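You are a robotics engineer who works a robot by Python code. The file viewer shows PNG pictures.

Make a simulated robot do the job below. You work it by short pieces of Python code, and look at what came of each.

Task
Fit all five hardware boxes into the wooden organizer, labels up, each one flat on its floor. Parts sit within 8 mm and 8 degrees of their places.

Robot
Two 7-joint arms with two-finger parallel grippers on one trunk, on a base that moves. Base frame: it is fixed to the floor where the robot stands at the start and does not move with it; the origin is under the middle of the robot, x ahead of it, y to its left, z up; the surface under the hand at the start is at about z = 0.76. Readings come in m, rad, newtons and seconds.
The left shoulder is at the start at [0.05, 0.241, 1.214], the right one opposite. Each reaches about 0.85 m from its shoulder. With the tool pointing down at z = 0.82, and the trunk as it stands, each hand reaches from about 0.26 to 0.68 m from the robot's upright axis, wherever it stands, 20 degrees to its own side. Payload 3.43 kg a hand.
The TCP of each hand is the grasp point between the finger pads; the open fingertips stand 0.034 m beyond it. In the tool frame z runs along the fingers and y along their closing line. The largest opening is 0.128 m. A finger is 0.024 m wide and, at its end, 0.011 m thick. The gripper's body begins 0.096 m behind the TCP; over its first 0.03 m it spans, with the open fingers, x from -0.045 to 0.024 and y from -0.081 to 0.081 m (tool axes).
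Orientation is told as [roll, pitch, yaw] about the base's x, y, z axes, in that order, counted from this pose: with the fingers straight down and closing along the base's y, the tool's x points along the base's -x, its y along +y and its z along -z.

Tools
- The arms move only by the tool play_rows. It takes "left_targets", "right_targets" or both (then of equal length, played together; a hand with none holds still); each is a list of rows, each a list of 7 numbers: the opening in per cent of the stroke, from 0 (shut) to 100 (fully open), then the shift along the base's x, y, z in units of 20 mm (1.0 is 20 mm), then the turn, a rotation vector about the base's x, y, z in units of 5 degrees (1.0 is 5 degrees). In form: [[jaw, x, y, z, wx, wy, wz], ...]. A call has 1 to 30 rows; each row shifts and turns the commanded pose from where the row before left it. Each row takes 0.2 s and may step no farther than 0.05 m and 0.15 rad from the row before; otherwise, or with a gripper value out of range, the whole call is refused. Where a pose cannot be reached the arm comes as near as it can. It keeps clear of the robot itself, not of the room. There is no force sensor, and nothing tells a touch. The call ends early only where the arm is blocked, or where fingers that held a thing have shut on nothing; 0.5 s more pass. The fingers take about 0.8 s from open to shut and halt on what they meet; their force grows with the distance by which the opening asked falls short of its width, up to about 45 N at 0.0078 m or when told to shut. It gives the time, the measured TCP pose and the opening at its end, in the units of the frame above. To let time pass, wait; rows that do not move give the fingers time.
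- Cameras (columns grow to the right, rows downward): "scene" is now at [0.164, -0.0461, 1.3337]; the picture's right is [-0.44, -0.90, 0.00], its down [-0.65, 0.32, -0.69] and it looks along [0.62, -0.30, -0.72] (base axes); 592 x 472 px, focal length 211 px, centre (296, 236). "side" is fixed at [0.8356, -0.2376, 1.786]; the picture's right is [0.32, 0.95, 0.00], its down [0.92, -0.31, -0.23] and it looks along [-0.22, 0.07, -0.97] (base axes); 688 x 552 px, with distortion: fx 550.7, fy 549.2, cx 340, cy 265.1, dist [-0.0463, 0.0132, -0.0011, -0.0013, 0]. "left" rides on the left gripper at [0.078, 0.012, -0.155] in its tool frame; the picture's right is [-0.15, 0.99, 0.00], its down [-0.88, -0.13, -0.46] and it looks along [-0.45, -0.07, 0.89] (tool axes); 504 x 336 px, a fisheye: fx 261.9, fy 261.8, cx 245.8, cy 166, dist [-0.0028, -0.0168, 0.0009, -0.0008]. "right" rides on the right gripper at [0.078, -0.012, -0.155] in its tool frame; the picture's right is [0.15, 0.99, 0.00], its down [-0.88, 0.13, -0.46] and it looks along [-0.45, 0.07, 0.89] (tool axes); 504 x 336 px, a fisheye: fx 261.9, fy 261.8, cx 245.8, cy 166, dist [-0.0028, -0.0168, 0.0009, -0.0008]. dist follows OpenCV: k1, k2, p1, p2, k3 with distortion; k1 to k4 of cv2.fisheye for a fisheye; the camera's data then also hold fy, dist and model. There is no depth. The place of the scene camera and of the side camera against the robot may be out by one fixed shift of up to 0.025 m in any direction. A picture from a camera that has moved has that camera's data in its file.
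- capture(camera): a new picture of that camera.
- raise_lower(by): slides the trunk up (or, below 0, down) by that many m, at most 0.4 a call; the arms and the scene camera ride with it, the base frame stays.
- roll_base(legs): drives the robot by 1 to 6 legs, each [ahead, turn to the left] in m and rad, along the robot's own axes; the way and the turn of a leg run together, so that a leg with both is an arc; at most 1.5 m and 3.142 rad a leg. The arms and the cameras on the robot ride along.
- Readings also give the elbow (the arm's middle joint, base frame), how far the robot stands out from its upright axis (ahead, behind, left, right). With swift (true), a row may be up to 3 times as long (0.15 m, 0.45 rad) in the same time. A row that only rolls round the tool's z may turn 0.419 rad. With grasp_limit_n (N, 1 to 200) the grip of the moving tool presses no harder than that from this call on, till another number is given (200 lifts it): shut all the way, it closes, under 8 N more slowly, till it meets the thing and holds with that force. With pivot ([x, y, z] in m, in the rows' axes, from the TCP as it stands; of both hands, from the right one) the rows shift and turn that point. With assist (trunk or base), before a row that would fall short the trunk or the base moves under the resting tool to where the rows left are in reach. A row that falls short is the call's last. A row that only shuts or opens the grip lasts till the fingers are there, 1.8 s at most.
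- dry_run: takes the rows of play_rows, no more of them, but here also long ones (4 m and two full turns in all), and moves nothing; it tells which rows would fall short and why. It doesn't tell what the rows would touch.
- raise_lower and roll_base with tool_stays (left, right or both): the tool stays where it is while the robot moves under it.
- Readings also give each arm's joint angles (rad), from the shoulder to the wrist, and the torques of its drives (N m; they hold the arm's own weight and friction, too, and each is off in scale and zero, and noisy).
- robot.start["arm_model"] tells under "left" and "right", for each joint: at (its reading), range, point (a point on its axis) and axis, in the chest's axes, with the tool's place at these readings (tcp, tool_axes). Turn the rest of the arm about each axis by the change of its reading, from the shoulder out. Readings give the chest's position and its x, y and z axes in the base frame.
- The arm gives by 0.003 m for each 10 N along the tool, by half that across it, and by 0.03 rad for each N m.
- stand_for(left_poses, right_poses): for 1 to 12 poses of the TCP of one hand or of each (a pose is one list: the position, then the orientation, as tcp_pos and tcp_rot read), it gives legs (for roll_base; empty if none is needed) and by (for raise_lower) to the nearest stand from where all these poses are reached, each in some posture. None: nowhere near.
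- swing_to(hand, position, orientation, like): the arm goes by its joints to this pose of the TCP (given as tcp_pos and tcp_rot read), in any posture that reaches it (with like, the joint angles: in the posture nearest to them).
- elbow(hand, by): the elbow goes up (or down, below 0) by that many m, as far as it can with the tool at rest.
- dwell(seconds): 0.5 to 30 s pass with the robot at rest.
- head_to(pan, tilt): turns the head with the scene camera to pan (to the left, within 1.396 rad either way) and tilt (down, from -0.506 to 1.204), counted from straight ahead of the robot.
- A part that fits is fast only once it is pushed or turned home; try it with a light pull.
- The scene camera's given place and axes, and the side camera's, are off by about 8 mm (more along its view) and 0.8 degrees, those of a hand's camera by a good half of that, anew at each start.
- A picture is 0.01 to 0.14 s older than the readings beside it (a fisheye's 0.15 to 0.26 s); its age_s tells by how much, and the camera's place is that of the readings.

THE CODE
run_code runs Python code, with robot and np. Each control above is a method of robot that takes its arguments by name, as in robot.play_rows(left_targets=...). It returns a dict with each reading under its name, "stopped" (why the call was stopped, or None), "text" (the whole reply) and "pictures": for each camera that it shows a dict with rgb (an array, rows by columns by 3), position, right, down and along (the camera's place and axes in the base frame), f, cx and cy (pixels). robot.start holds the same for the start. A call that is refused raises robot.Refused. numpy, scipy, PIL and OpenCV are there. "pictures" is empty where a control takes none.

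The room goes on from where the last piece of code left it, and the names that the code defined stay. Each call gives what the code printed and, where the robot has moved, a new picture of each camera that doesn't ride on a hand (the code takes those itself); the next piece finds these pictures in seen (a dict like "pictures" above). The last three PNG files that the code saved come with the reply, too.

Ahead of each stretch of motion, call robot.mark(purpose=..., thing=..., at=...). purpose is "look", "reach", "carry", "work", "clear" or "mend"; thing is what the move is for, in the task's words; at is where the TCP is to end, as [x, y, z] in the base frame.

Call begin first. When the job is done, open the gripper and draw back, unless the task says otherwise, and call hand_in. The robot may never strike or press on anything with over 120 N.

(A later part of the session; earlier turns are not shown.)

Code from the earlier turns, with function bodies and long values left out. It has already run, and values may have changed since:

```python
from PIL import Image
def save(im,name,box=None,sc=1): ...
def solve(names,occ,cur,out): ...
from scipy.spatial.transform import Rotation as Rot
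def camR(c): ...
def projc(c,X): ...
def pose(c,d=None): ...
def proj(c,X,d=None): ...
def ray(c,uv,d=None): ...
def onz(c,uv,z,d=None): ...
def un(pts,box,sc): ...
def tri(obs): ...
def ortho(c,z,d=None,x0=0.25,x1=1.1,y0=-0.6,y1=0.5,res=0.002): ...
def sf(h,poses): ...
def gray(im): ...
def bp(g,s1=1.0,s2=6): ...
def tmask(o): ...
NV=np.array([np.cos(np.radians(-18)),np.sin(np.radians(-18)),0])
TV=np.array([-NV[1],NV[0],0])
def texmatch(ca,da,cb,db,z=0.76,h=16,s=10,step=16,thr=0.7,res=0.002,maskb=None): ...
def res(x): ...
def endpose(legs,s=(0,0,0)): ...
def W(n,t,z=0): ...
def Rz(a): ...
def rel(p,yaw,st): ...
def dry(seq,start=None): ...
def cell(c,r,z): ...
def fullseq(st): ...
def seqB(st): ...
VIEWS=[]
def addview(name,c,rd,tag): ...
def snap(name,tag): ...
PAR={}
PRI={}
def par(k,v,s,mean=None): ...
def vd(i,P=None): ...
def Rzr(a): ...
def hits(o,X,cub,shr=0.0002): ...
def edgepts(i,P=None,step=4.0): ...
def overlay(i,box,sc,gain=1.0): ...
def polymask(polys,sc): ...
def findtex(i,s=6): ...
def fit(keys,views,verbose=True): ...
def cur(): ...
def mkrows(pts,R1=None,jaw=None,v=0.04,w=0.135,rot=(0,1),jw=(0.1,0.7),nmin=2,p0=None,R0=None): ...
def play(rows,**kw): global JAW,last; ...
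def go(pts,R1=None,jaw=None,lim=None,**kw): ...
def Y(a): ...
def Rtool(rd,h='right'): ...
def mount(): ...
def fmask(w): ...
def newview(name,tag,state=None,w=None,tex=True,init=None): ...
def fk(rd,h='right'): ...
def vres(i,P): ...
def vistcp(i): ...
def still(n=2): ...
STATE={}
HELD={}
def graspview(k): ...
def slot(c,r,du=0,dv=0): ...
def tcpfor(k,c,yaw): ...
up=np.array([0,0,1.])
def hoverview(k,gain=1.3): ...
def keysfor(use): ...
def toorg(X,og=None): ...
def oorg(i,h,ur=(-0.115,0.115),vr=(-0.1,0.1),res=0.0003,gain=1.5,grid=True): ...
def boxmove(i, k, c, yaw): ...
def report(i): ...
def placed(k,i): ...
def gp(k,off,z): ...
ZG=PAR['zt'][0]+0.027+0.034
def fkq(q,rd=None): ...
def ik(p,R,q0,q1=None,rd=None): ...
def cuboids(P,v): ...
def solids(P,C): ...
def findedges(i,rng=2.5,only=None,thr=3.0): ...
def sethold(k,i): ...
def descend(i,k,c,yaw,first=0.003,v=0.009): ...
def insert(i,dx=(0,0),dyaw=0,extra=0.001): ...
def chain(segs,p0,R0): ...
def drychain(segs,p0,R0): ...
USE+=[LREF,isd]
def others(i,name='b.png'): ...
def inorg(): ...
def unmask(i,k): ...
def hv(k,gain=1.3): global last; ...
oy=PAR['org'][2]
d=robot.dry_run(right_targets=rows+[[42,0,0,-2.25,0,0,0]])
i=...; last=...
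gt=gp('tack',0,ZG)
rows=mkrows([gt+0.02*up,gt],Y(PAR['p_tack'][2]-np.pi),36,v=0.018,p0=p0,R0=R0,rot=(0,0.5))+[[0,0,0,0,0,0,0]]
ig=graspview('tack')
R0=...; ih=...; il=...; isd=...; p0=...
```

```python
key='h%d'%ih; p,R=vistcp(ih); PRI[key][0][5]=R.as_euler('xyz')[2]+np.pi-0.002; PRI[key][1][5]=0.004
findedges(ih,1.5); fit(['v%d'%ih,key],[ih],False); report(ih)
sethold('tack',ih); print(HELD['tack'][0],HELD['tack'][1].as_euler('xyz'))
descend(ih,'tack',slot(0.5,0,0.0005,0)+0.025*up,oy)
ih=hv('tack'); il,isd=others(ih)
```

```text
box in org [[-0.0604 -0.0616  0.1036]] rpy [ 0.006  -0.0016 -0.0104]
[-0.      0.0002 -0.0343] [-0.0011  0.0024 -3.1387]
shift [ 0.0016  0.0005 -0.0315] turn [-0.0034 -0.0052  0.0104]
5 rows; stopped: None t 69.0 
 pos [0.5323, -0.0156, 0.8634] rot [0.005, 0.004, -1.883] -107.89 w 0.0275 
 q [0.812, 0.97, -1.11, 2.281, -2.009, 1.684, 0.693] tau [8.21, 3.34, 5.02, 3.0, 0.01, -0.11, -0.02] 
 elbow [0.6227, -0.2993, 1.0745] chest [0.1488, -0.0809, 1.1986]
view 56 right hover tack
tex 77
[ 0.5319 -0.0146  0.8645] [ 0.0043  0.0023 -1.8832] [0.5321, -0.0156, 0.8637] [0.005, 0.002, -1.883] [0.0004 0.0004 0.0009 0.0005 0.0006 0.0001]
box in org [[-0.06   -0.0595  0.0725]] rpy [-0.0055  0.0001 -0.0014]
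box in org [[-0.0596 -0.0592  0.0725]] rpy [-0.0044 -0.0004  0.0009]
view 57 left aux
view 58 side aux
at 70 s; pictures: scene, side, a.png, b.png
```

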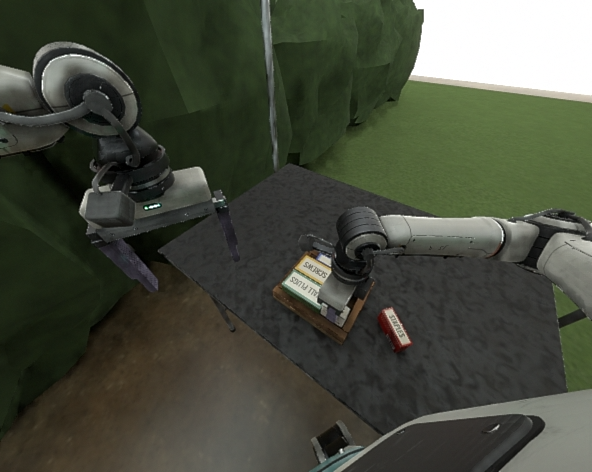

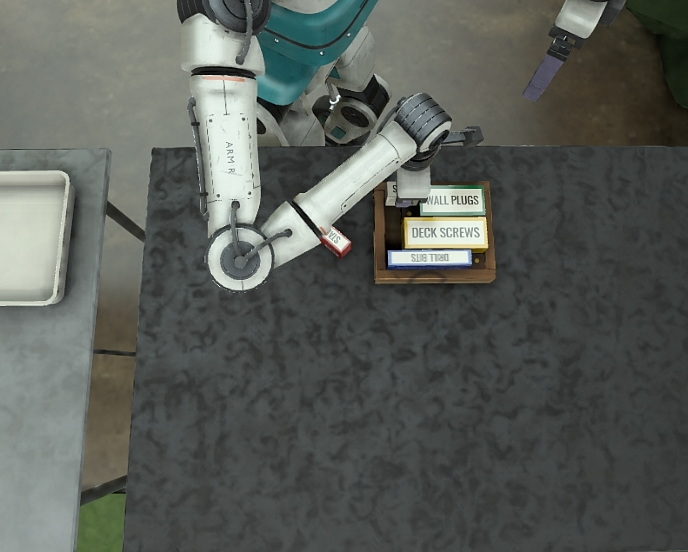

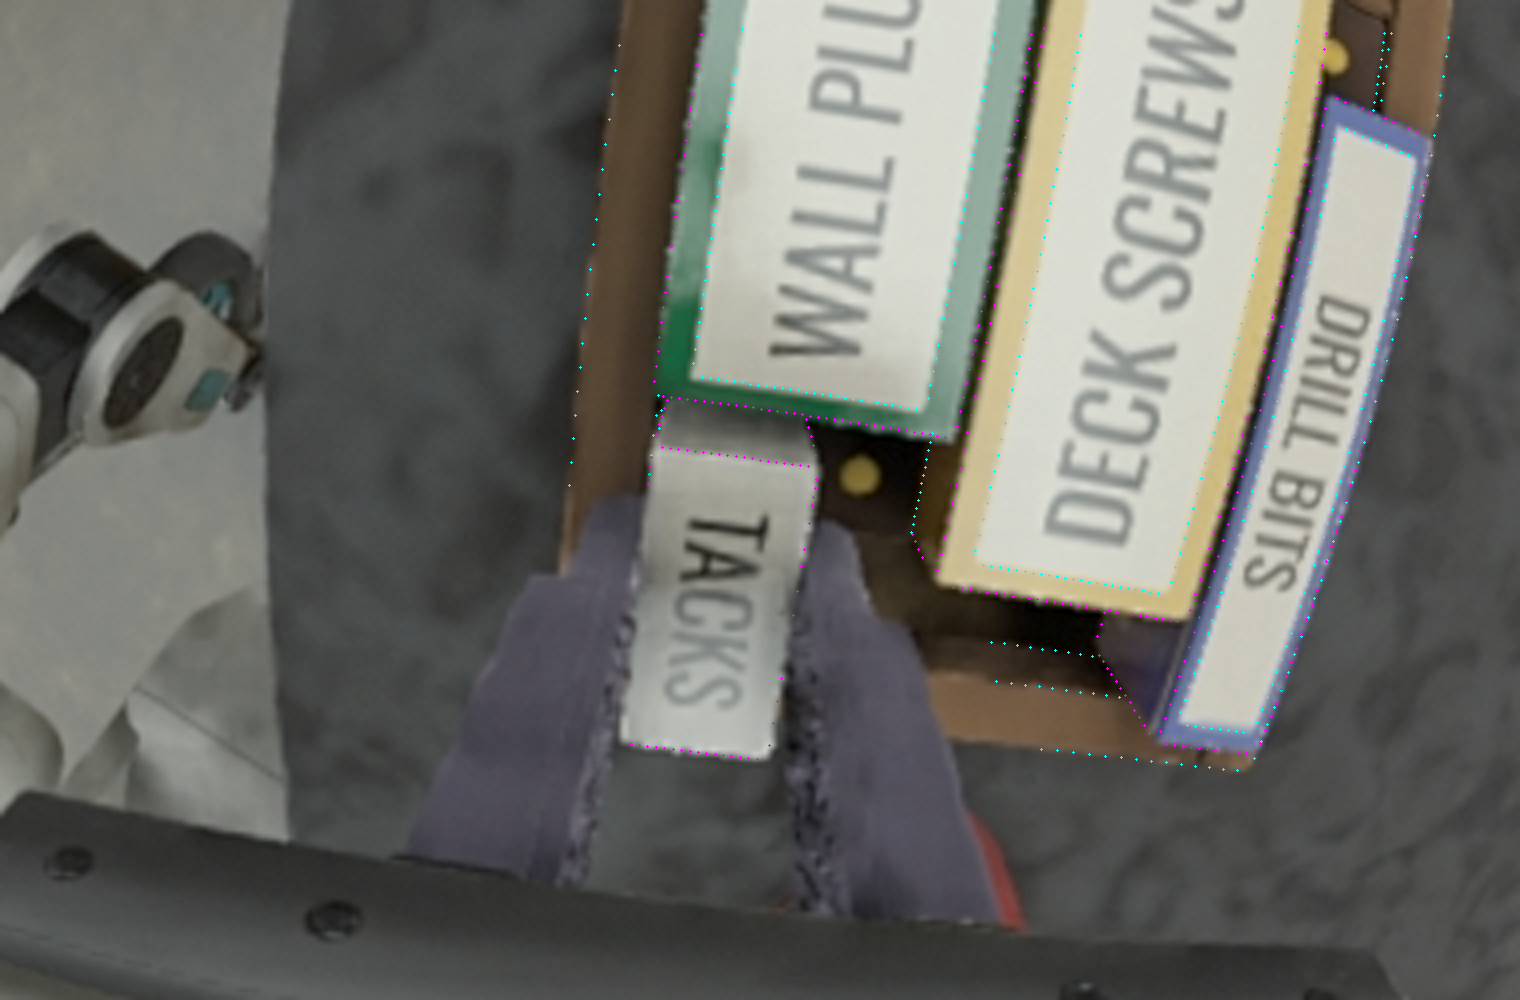

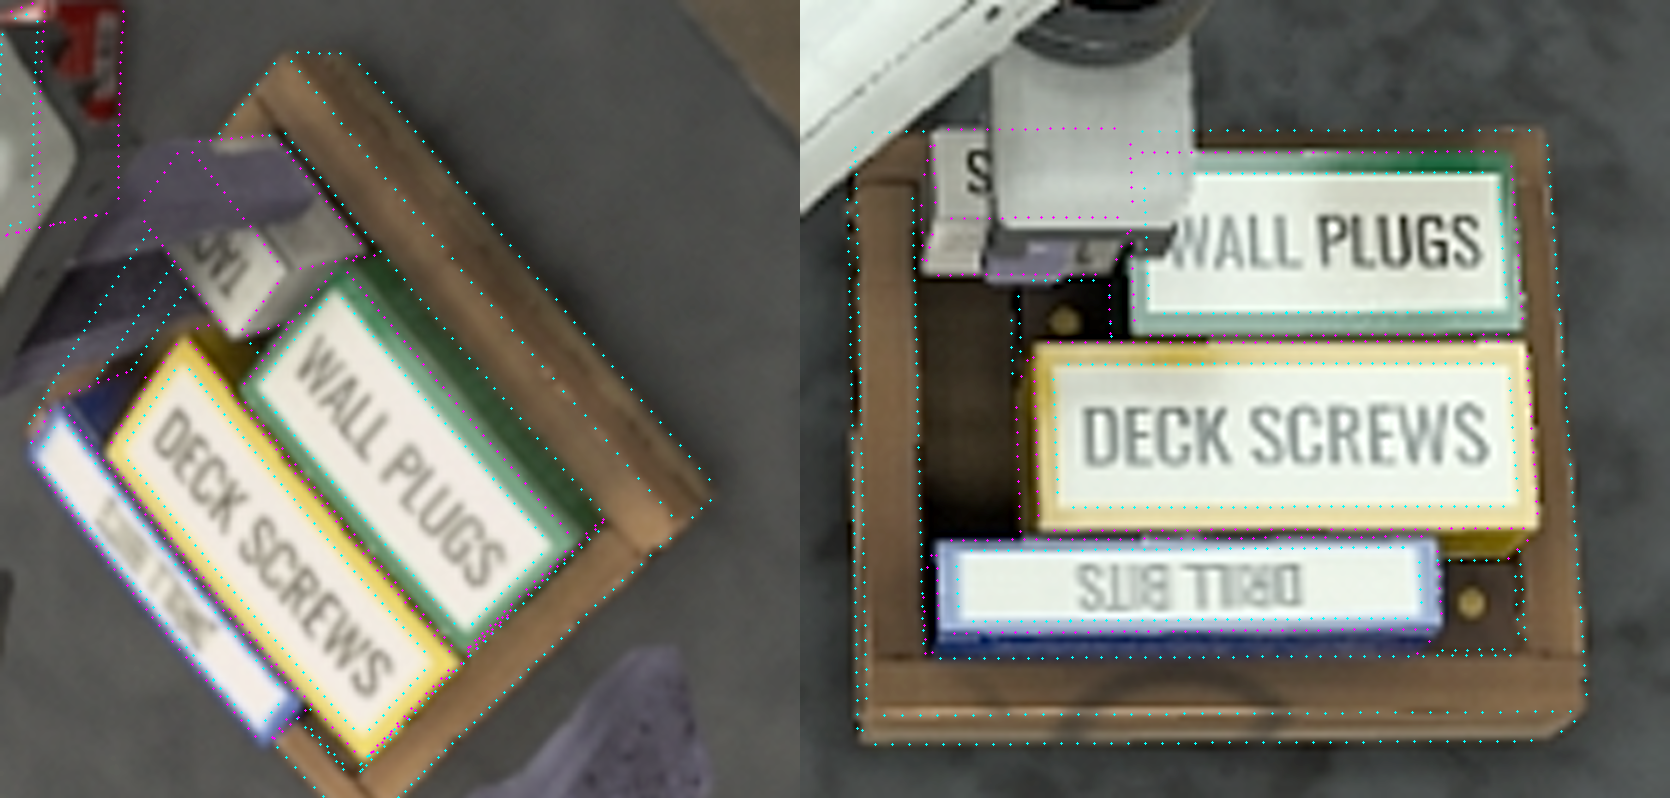

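```python
dz=slot(0,0)[2]-PAR['h%d'%ih][2]-0.001
rows=[[0,*((l*NV+f*dz*up)/0.02),0,0,0] for l,f in((-0.0006,0.08),(0,0.22),(0,0.28),(-0.0006,0.28),(0,0.14))]
play([list(map(float,r)) for r in rows])
ih=hv('tack'); il,isd=others(ih)
```

```text
5 rows; stopped: None t 70.7 
 pos [0.5306, -0.0128, 0.84] rot [0.003, 0.003, -1.881] -107.77 w 0.0275 
 q [0.768, 0.956, -1.145, 2.248, -2.075, 1.637, 0.679] tau [7.43, 3.25, 4.34, 2.54, 0.03, -0.35, -0.07] 
 elbow [0.6211, -0.2999, 1.0639] chest [0.1487, -0.0809, 1.1987]
view 59 right hover tack
tex 60
[ 0.5302 -0.0134  0.8402] [ 0.0024  0.0006 -1.8825] [0.5306, -0.0128, 0.8399] [0.001, 0.003, -1.881] [ 0.0016 -0.0006  0.0009 -0.0014 -0.0003  0.0014]
box in org [[-0.0594 -0.0615  0.0481]] rpy [-0.0035  0.0018 -0.0007]
box in org [[-0.0589 -0.0615  0.0483]] rpy [-0.0033  0.0009  0.0009]
view 60 left aux
view 61 side aux
at 71 s; pictures: scene, side, a.png, b.png
```

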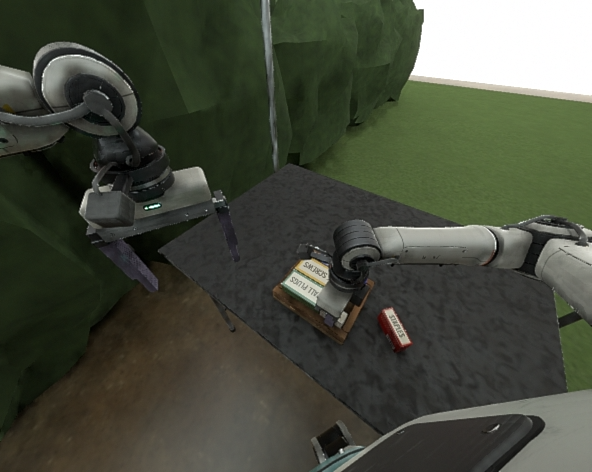

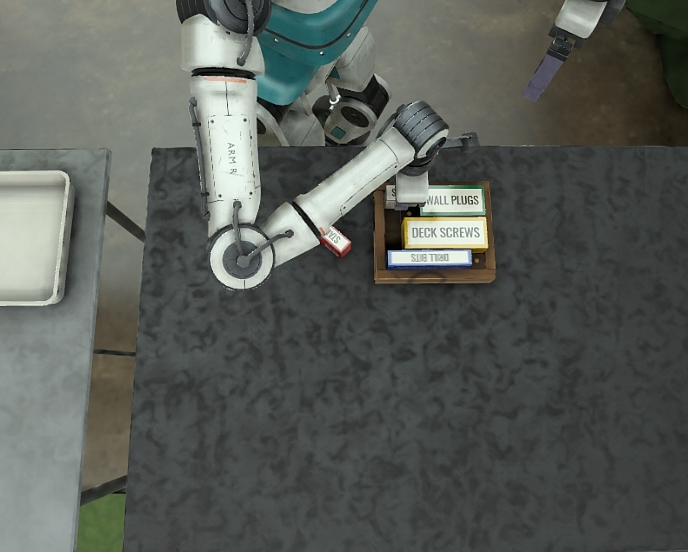

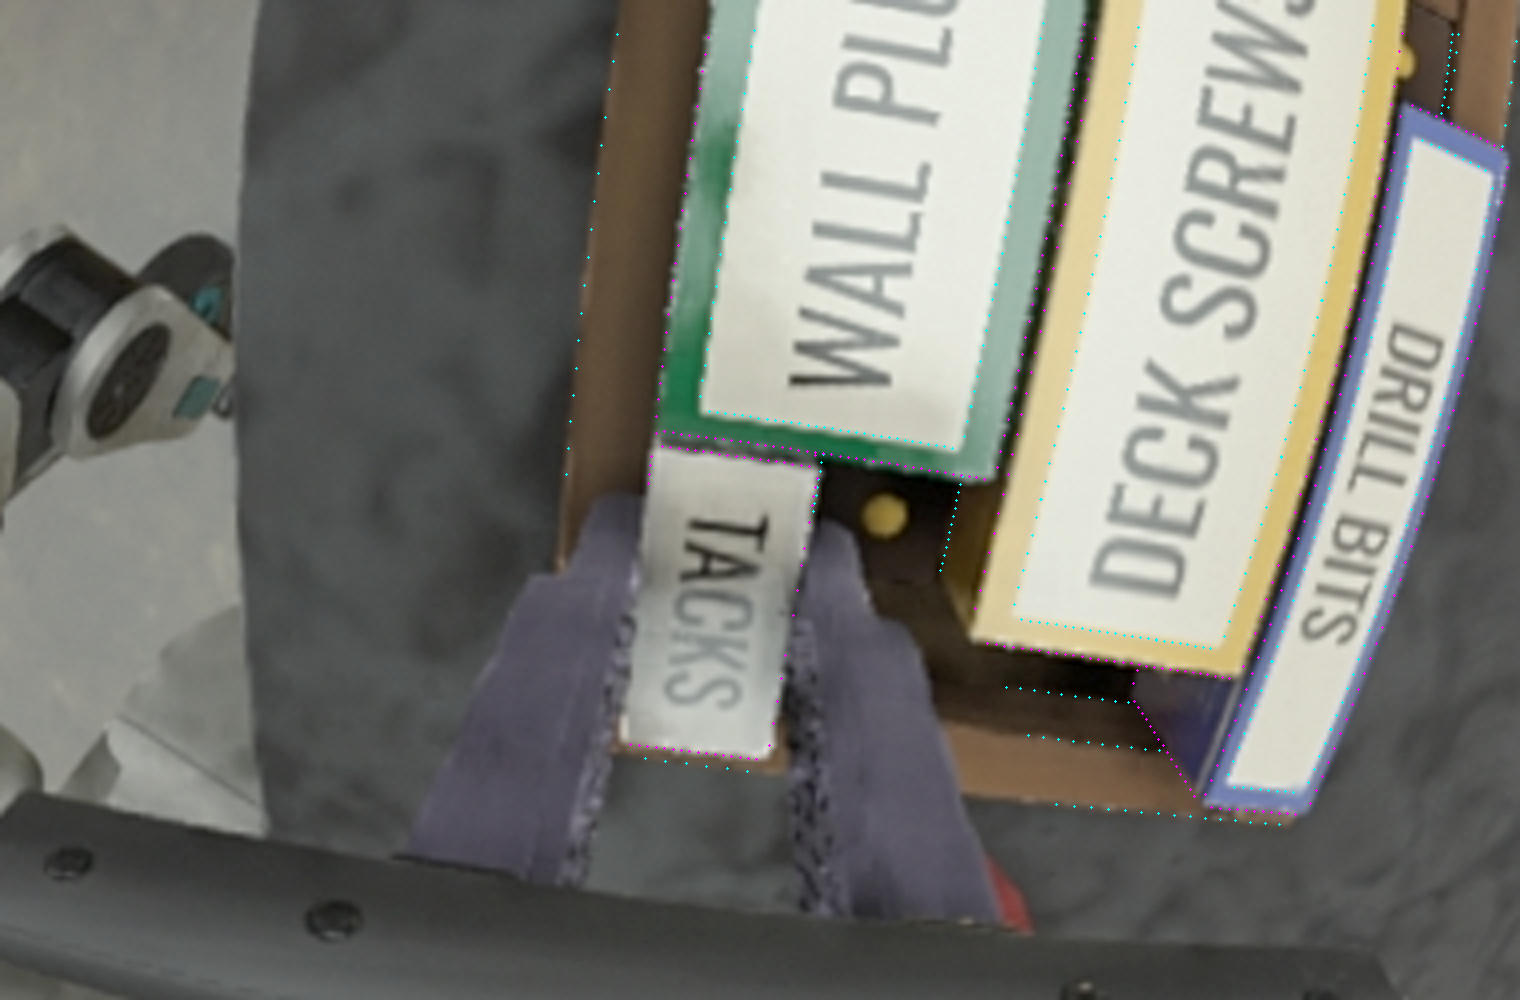

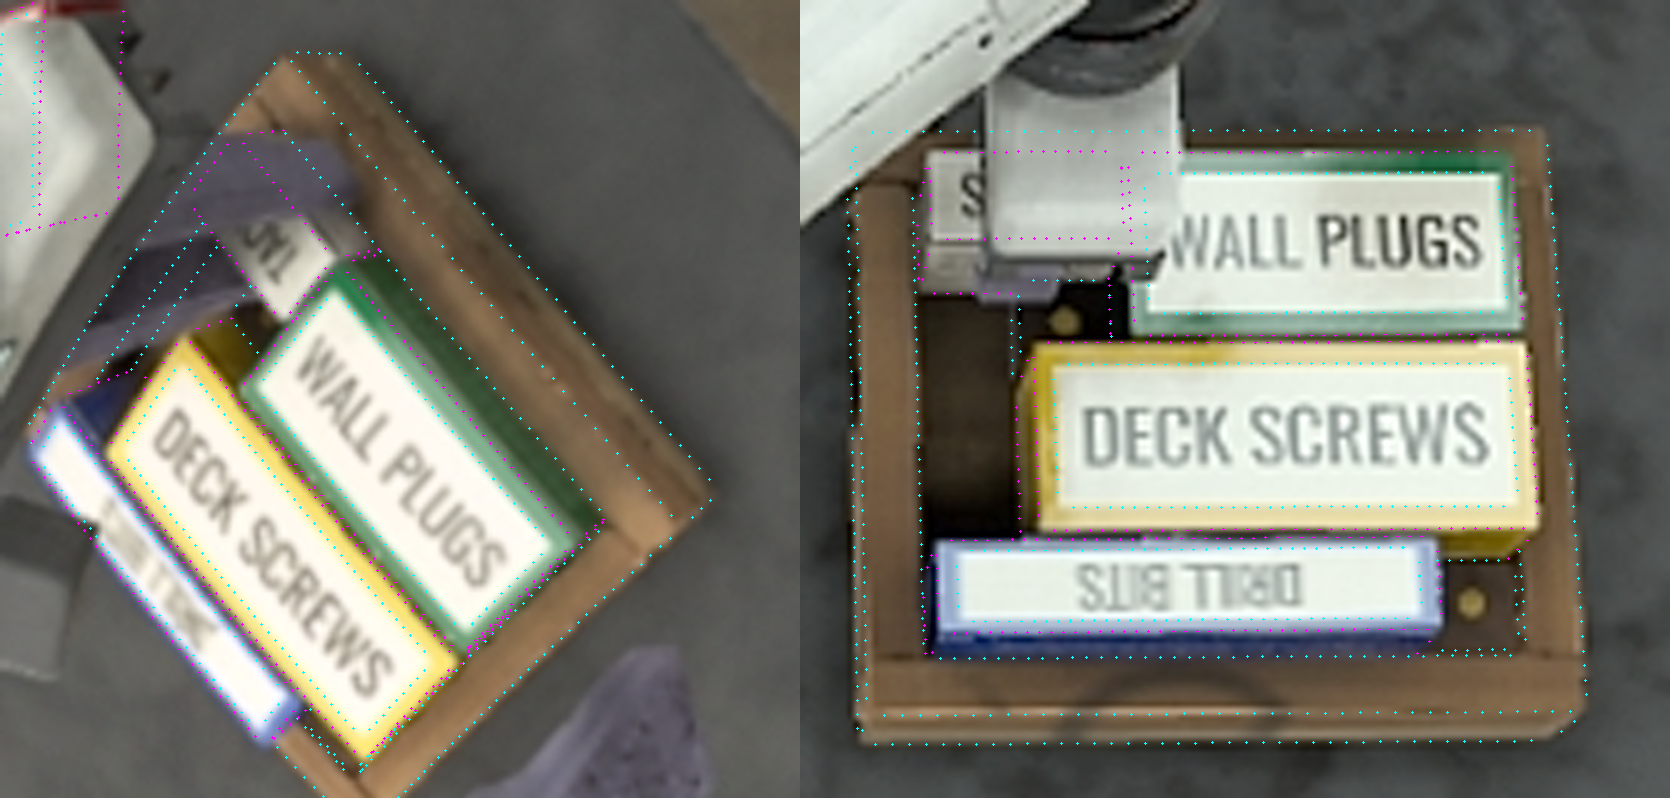

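```python
placed('tack',ih); p0,R0=cur()
gs=gp('stap',0.0305,ZG); Rs=Y(PAR['p_stap'][2]-np.pi); pst=slot(0,1); pst[2]=ZG+0.0223
JAW=31.
pre=[[31,0,0,0.6,0,0,0],[31,0,0,0.9,0,0,0]]
rows=pre+mkrows([p0+0.055*up,gs+0.07*up,gs+0.042*up],Rs,42,p0=p0+0.03*up,rot=(0.1,0.9),jw=(0.25,0.7),v=0.036)
segs=[([p0+0.03*up],None,{}),([p0+0.055*up,gs+0.07*up,gs+0.042*up],Rs,{}),([gs],None,{}),([gs+0.03*up,gs+0.085*up+0.02*NV+0.02*TV,pst+0.07*up,pst+0.056*up],Y(oy-np.pi/2),dict(rot=(0.15,0.9))),([pst],None,{})]
t=drychain(segs,p0,R0); print(t)
if 'every row' in t[0]:
    robot.mark(purpose='clear',thing='tacks box',at=list(map(float,p0+0.03*up)))
    play([[31,0,0,0,0,0,0]])
    robot.mark(purpose='reach',thing='staples box',at=list(map(float,gs)))
    play(rows); last=robot.dwell(seconds=0.5)
    i=newview('right','over stap',STATE)
    for rg in(3,2,1.5): findedges(i,rg); fit(['v%d'%i,'p_stap'],[i],rg<2)
    Image.fromarray(overlay(i,(0,0,504,250),3,1.3)).save('a.png'); print(vistcp(i)[0],vistcp(i)[1].as_euler('xyz')); il,isd=others(i)
```

```text
('every row is in reach', array([ 1. ,  4.5,  5.5, 19.5, 20.5]))
1 rows; stopped: None t 72.1 
 pos [0.531, -0.0132, 0.8386] rot [0.002, 0.004, -1.883] -107.89 w 0.0392 
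 q [0.768, 0.96, -1.143, 2.246, -2.072, 1.634, 0.675] tau [6.15, 2.78, 3.38, 2.88, 0.4, -0.28, 0.02] 
 elbow [0.6211, -0.2999, 1.0639] chest [0.1487, -0.081, 1.1986]
10 rows; stopped: None t 74.5 
 pos [0.5785, -0.1479, 0.8586] rot [-0.001, 0.002, -2.608] -149.43 w 0.0525 
 q [0.572, 1.573, -1.026, 2.393, -1.915, 1.267, 1.103] tau [4.64, 6.23, 4.62, 1.94, -0.07, 0.06, -0.02] 
 elbow [0.5765, -0.4342, 1.1929] chest [0.1487, -0.0809, 1.1986]
view 62 right over stap
tex 41
v62 [ 0.     -0.0002  0.0008  0.0003 -0.0001  0.0009] +- [0.1 0.2 0.1 0.7 0.4 0.3]
p_stap [ 0.5534 -0.1624  0.53  ] +- [0.1 0.1 2.9]
[ 0.5796 -0.1481  0.8591] [ 0.002   0.003  -2.6076]
view 63 left aux
view 64 side aux
at 75 s; pictures: scene, side, a.png, b.png
```

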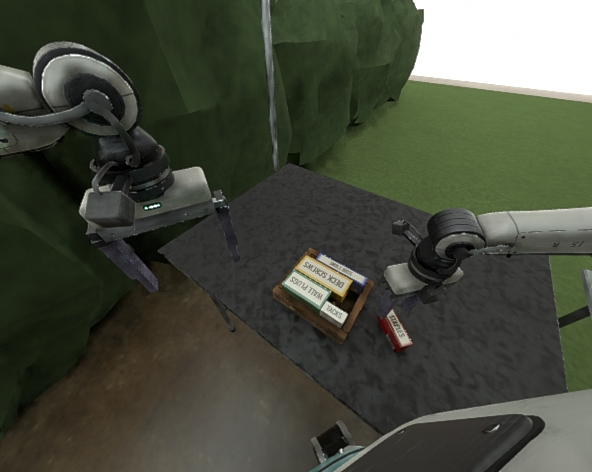

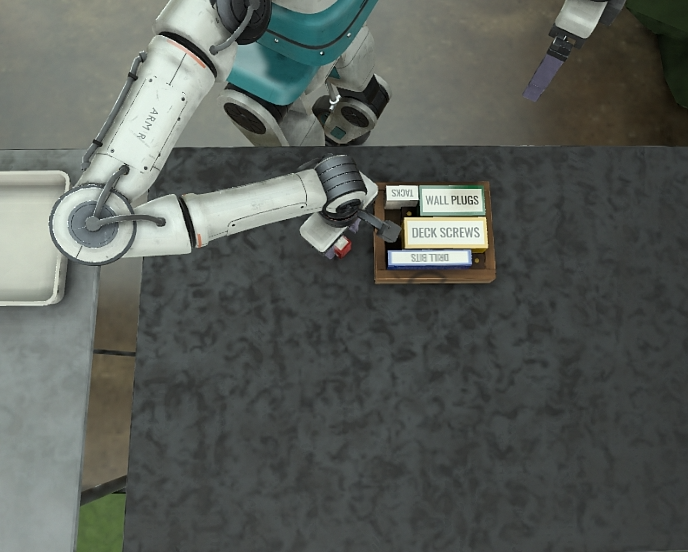

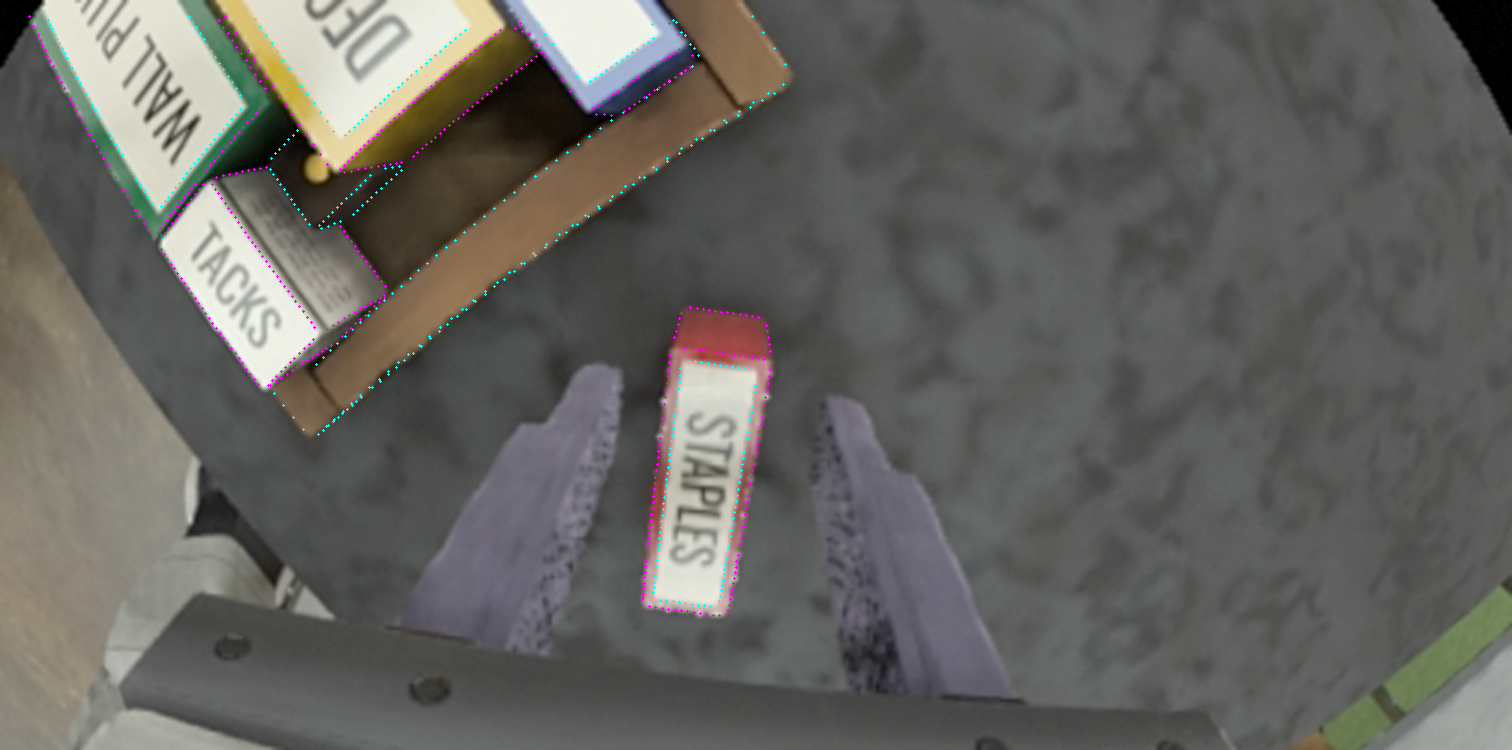

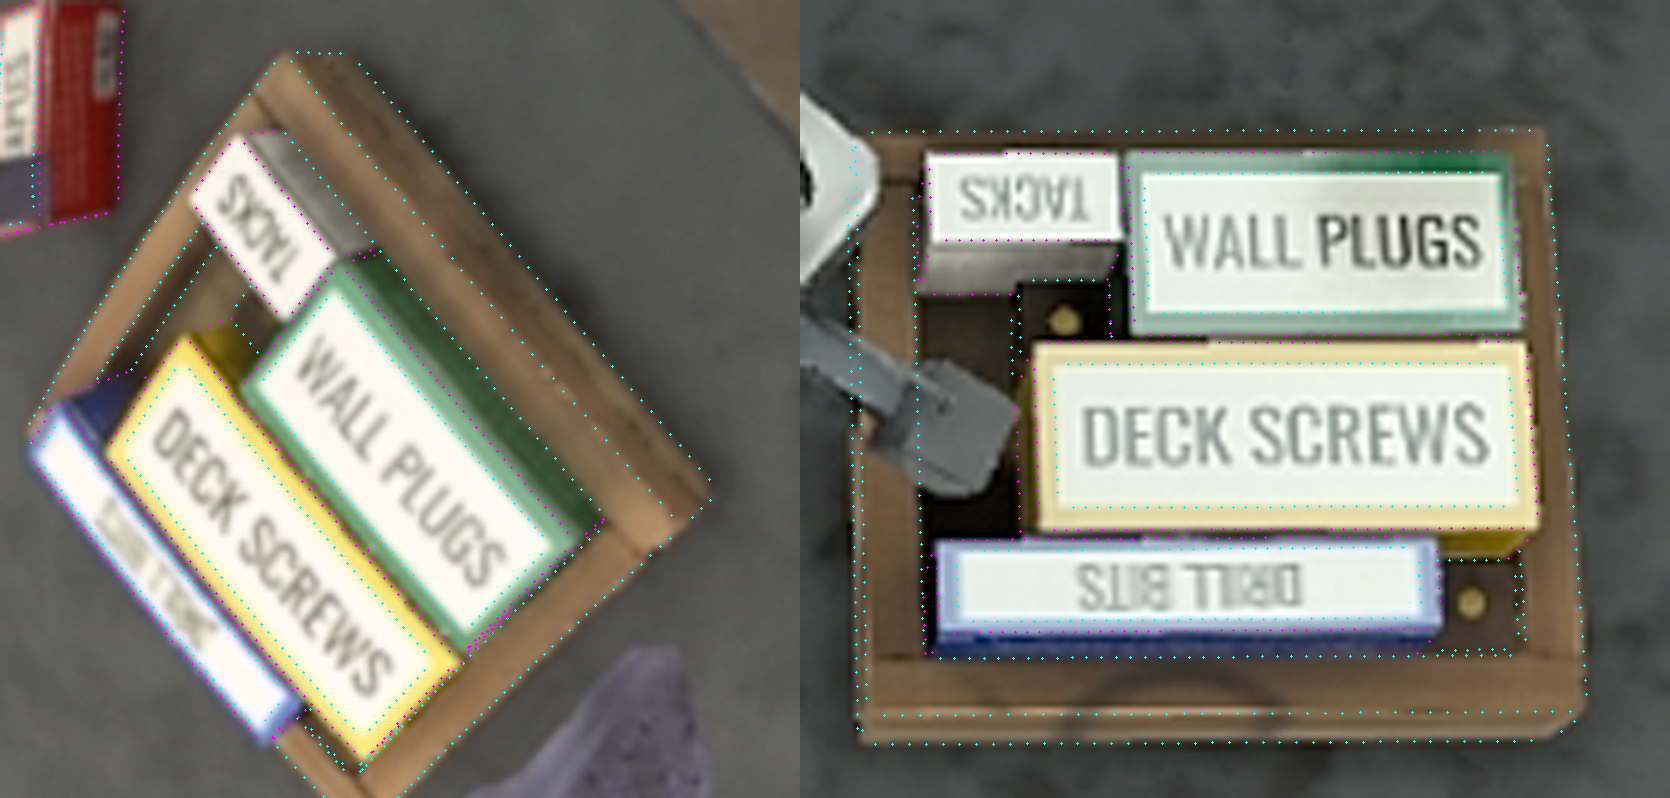

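```python
findedges(isd,1.5,only=['tack']); findedges(il,1.5,only=['tack']); fit(['in_tack','v%d'%i],[i,isd,il],False); inorg()
gs=gp('stap',0.0303,ZG+0.0015); p0,R0=vistcp(i)
rows=mkrows([gs+0.02*up,gs],Y(PAR['p_stap'][2]-np.pi),36,v=0.018,p0=p0,R0=R0,rot=(0,0.5))+[[0,0,0,0,0,0,0]]
play(rows,grasp_limit_n=35); ig=graspview('stap')
unmask(ig,'stap')
for rg in(2,1.5): findedges(ig,rg); fit(['v%d'%ig,'p_gstap'],[ig],False)
p0,R0=vistcp(ig); c,Rb,h=cuboids(PAR,VIEWS[ig])['stap']; HELD['stap']=(R0.inv().apply(c-p0),R0.inv()*Rot.from_matrix(Rb)); print(HELD['stap'][0],HELD['stap'][1].as_euler('xyz'))
pt,Rt=tcpfor('stap',slot(0,2,0,-0.0006),oy+np.pi/2); print(pt,Rt.as_euler('xyz'))
rows=[[0,0,0,0.6,0,0,0],[0,0,0,1.1,0,0,0]]+mkrows([p0+0.088*up,pt+0.072*up,pt+0.057*up],Rt,p0=p0+0.034*up,R0=R0,rot=(0.0,0.93),w=0.148)
a=np.array(rows); Pp=p0+np.cumsum(a[:,1:4],0)*0.02; print(np.round(np.c_[toorg(Pp)[:,:2],Pp[:,2]-p0[2],np.cumsum(a[:,6])*5],3))
d=robot.dry_run(right_targets=rows); print(d['text'])
```

```text
deck in org [0.0158 0.0141] -0.0005
drill in org [-0.0146  0.0598] 0.0032
wall in org [ 0.0308 -0.0464] -0.0005
tack in org [-0.0595 -0.0614] 0.0019
4 rows; stopped: None t 77.4 
 pos [0.5781, -0.1458, 0.8202] rot [-0.003, -0.007, -2.614] -149.77 w 0.0273 
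 q [0.511, 1.499, -1.077, 2.321, -2.018, 1.215, 1.119] tau [4.61, 7.39, 4.52, 2.2, 0.02, -0.06, -0.03] 
 elbow [0.5847, -0.4222, 1.1679] chest [0.1487, -0.0809, 1.1986]
view 65 right grip stap
tex 34
v65 [ 0.001  -0.0004  0.0012  0.0006  0.0009  0.0013] +- [0.1 0.2 0.1 0.8 0.4 0.3]
p_gstap [ 0.553  -0.1621  0.5331] +- [0.2 0.1 5.4]
tcp [ 0.5795 -0.1465  0.8204] [-0.0006 -0.0061 -2.6145] in hand [ 0.0305  0.0002 -0.038 ] [-0.0006 -0.0061 -3.1357]
[ 0.0305  0.0002 -0.038 ] [-0.0007 -0.0061 -3.1379]
[ 0.5545 -0.0375  0.8426] [-0.0006 -0.0061 -0.3119]
[[ -0.171   0.026   0.012   0.   ]
 [ -0.171   0.026   0.034   0.   ]
 [ -0.171   0.026   0.036   2.326]
 [ -0.171   0.025   0.041   6.765]
 [ -0.17    0.025   0.048  13.319]
 [ -0.169   0.024   0.057  21.775]
 [ -0.166   0.022   0.065  30.232]
 [ -0.161   0.02    0.073  38.688]
 [ -0.156   0.016   0.079  47.145]
 [ -0.149   0.012   0.084  55.601]
 [ -0.142   0.008   0.087  64.058]
 [ -0.134   0.004   0.09   72.514]
 [ -0.127  -0.001   0.091  80.971]
 [ -0.119  -0.005   0.091  89.427]
 [ -0.111  -0.01    0.092  97.884]
 [ -0.103  -0.015   0.092 106.34 ]
 [ -0.096  -0.019   0.091 114.797]
 [ -0.088  -0.024   0.09  123.253]
 [ -0.082  -0.028   0.088 130.441]
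 [ -0.077  -0.03    0.085 131.927]
 [ -0.075  -0.031   0.081 131.927]
 [ -0.075  -0.031   0.079 131.927]]
every row is in reach
at 77 s; pictures: scene, side
```

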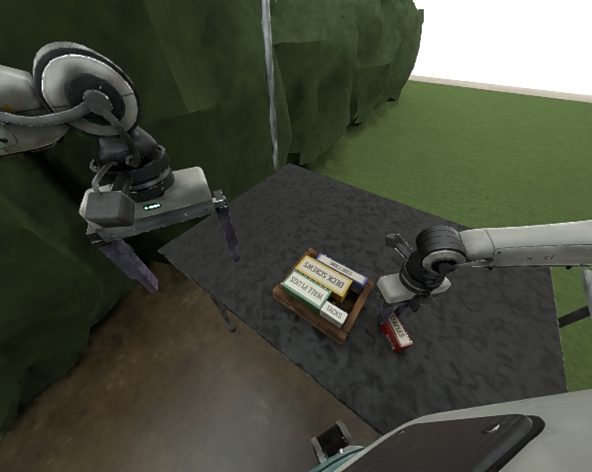

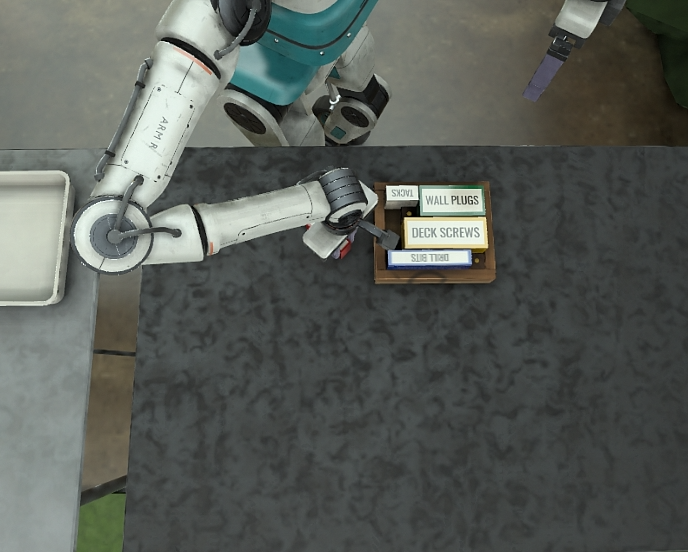

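```python
robot.mark(purpose='carry',thing='staples box',at=list(map(float,pt)))
if go([p0+0.088*up,pt+0.075*up,pt+0.057*up][:0]+[p0+0.02*up,p0+0.09*up,pt+0.072*up,pt+0.057*up],Rt,p0=p0,R0=R0,rot=(0.06,0.95),w=0.148):
    ih=hv('stap'); il,isd=others(ih)
```

```text
21 rows; stopped: None t 82.1 
 pos [0.5543, -0.0379, 0.9003] rot [0.001, -0.006, -0.315] -18.05 w 0.0273 
 q [0.855, 1.089, -1.021, 2.325, -1.873, 1.709, -0.941] tau [8.49, 3.67, 5.49, 2.05, -0.12, -0.03, -0.02] 
 elbow [0.6301, -0.3272, 1.101] chest [0.1489, -0.0809, 1.1981]
view 66 right hover stap
tex 113
[ 0.5529 -0.0381  0.9006] [-0.0004 -0.0064 -0.3148] [0.5543, -0.0379, 0.9003] [0.001, -0.006, -0.315] [ 0.0004  0.0007 -0.0001 -0.0018 -0.0012  0.0032]
box in org [[-0.0761 -0.0019  0.1051]] rpy [-0.0002  0.0003  1.5679]
box in org [[-0.0761 -0.0011  0.1038]] rpy [ 0.     -0.0001  1.5682]
view 67 left aux
view 68 side aux
at 83 s; pictures: scene, side, a.png, b.png
```

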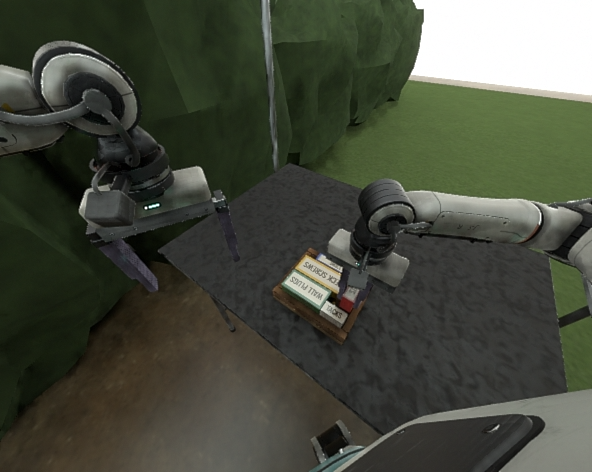

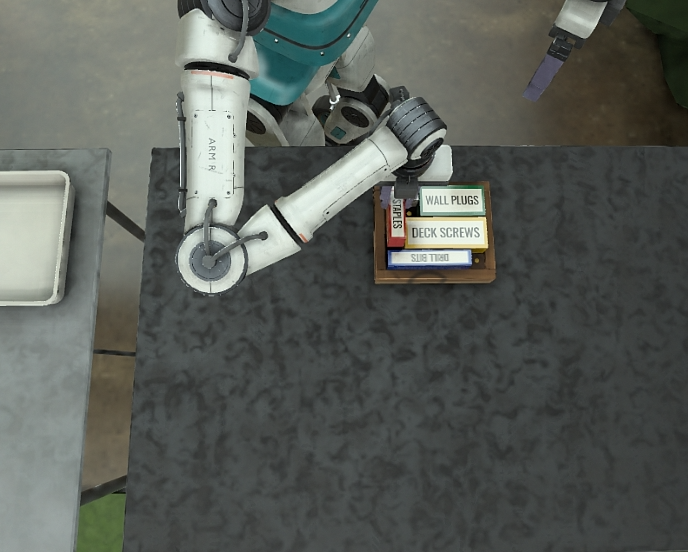

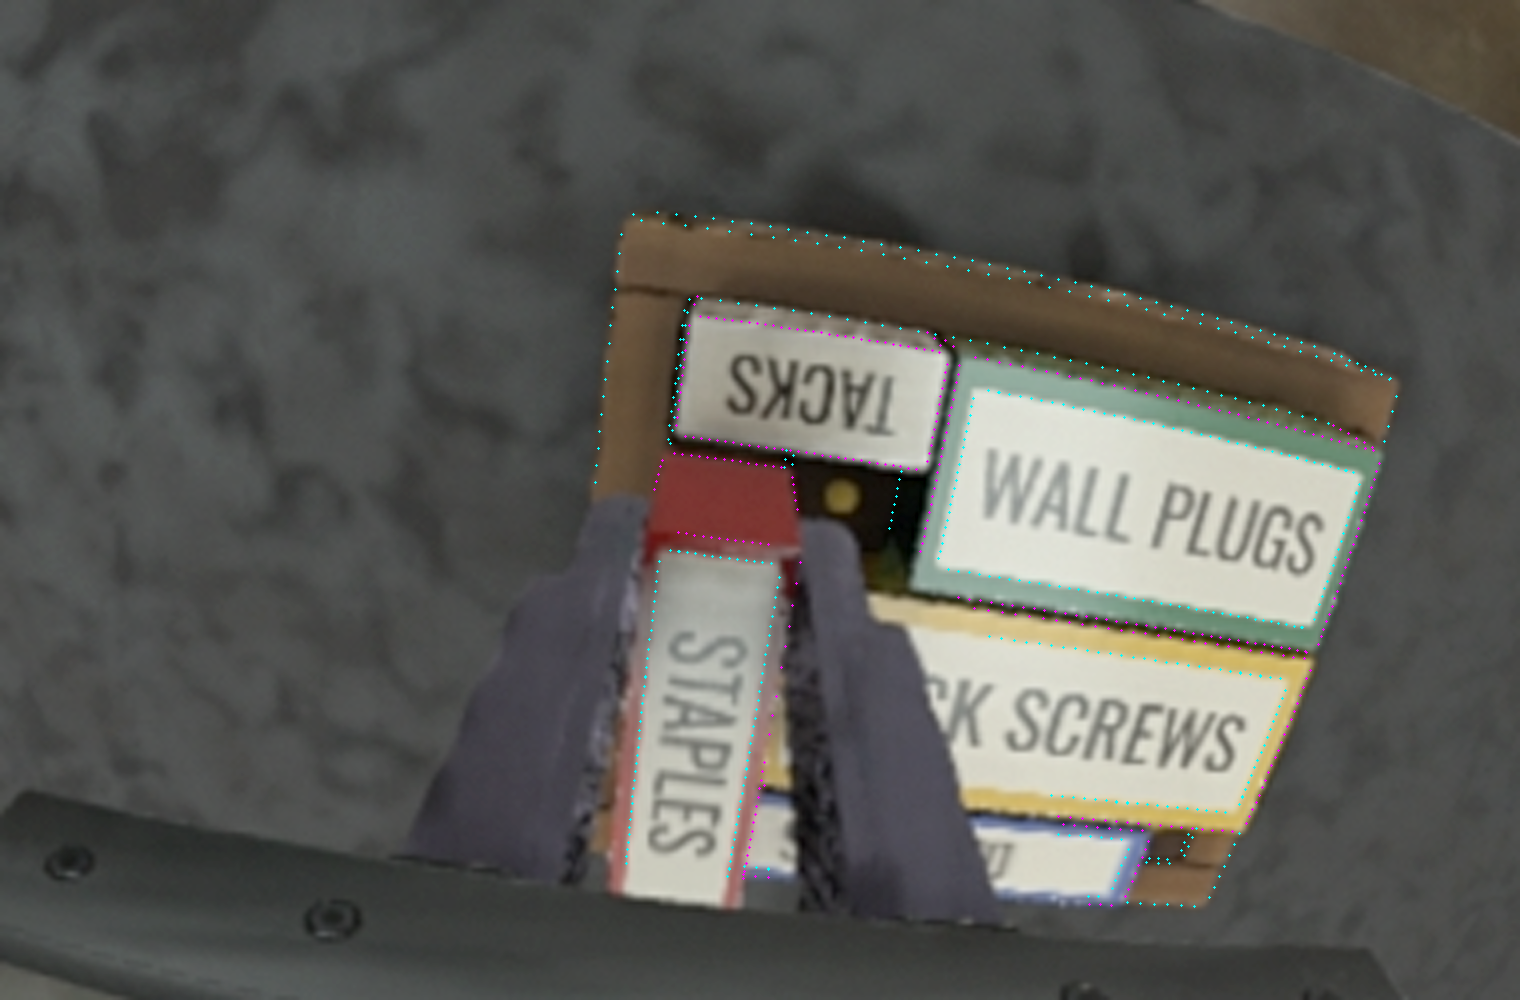

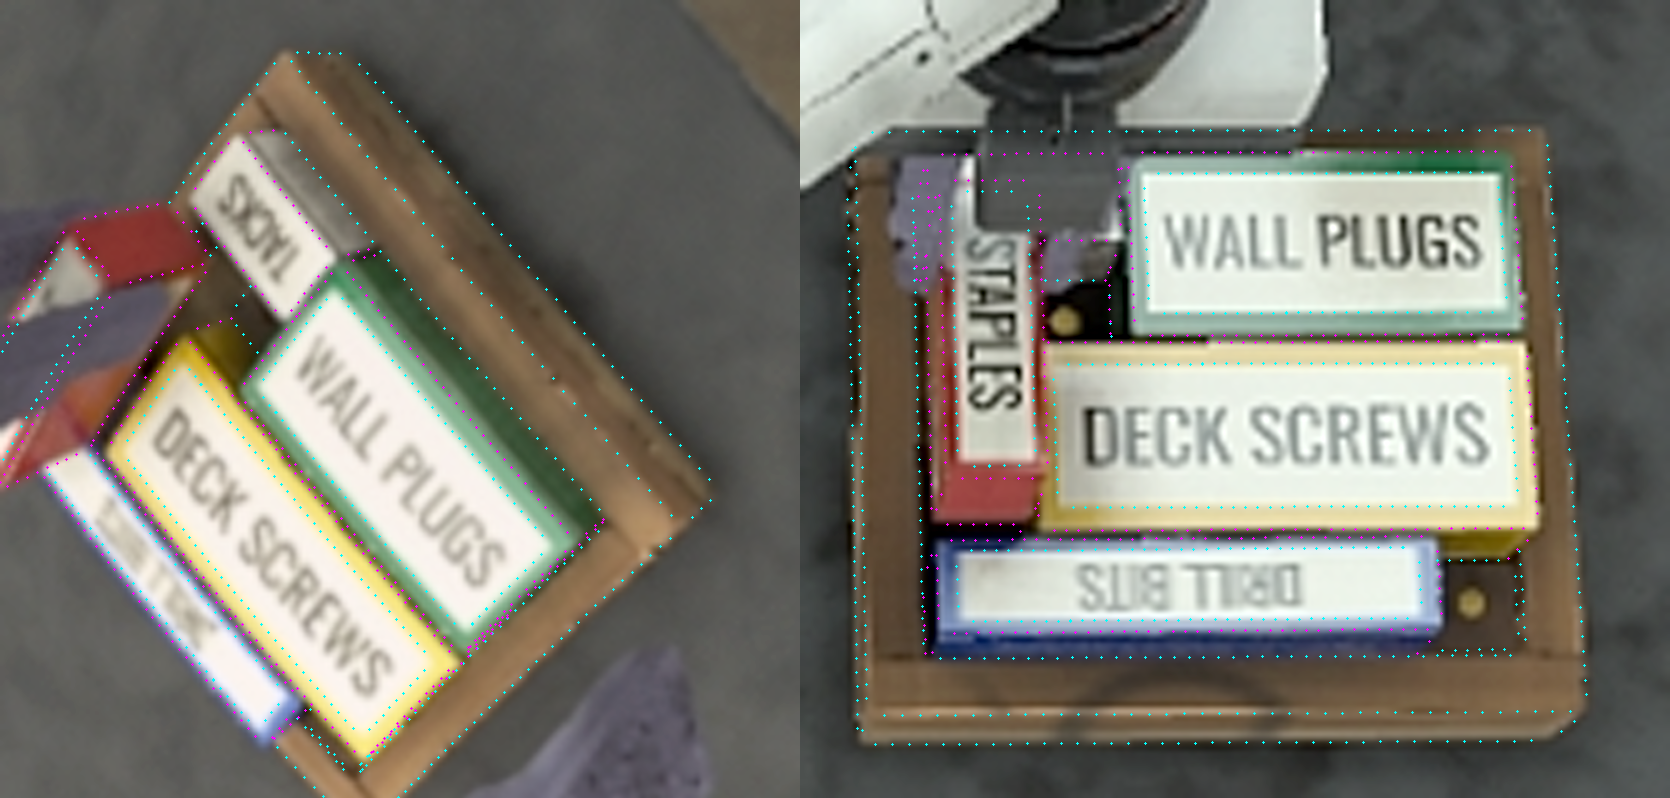

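```python
PAR['h%d'%ih][:3]+=-0.0004*NV+0.0007*up; sethold('stap',ih)
descend(ih,'stap',slot(0,2,0,-0.0007)+0.026*up,oy+np.pi/2,first=0.002)
ih=hv('stap'); il,isd=others(ih); print('tcp in org',toorg(vistcp(ih)[0]))
```

```text
shift [ 0.0011  0.0007 -0.0314] turn [-0.     -0.0001  0.0026]
5 rows; stopped: None t 83.9 
 pos [0.5559, -0.0369, 0.8693] rot [0.0, -0.004, -0.306] -17.53 w 0.0273 
 q [0.794, 1.082, -1.066, 2.285, -1.96, 1.639, -0.976] tau [8.53, 3.76, 5.45, 2.62, -0.06, -0.05, 0.01] 
 elbow [0.6244, -0.3273, 1.0899] chest [0.1489, -0.0809, 1.1981]
view 69 right hover stap
tex 90
[ 0.5545 -0.0373  0.869 ] [-0.0006 -0.0046 -0.3062] [0.5559, -0.037, 0.8694] [0.0, -0.004, -0.306] [-0.0001 -0.0011  0.0002 -0.0035 -0.0015  0.0024]
box in org [[-0.0746 -0.0006  0.0729]] rpy [ 0.0001 -0.0007  1.577 ]
box in org [[-0.0747  0.0004  0.0719]] rpy [-0.     -0.0005  1.5768]
view 70 left aux
view 71 side aux
tcp in org [[-0.075  -0.031   0.1113]]
at 84 s; pictures: scene, side, a.png, b.png
```

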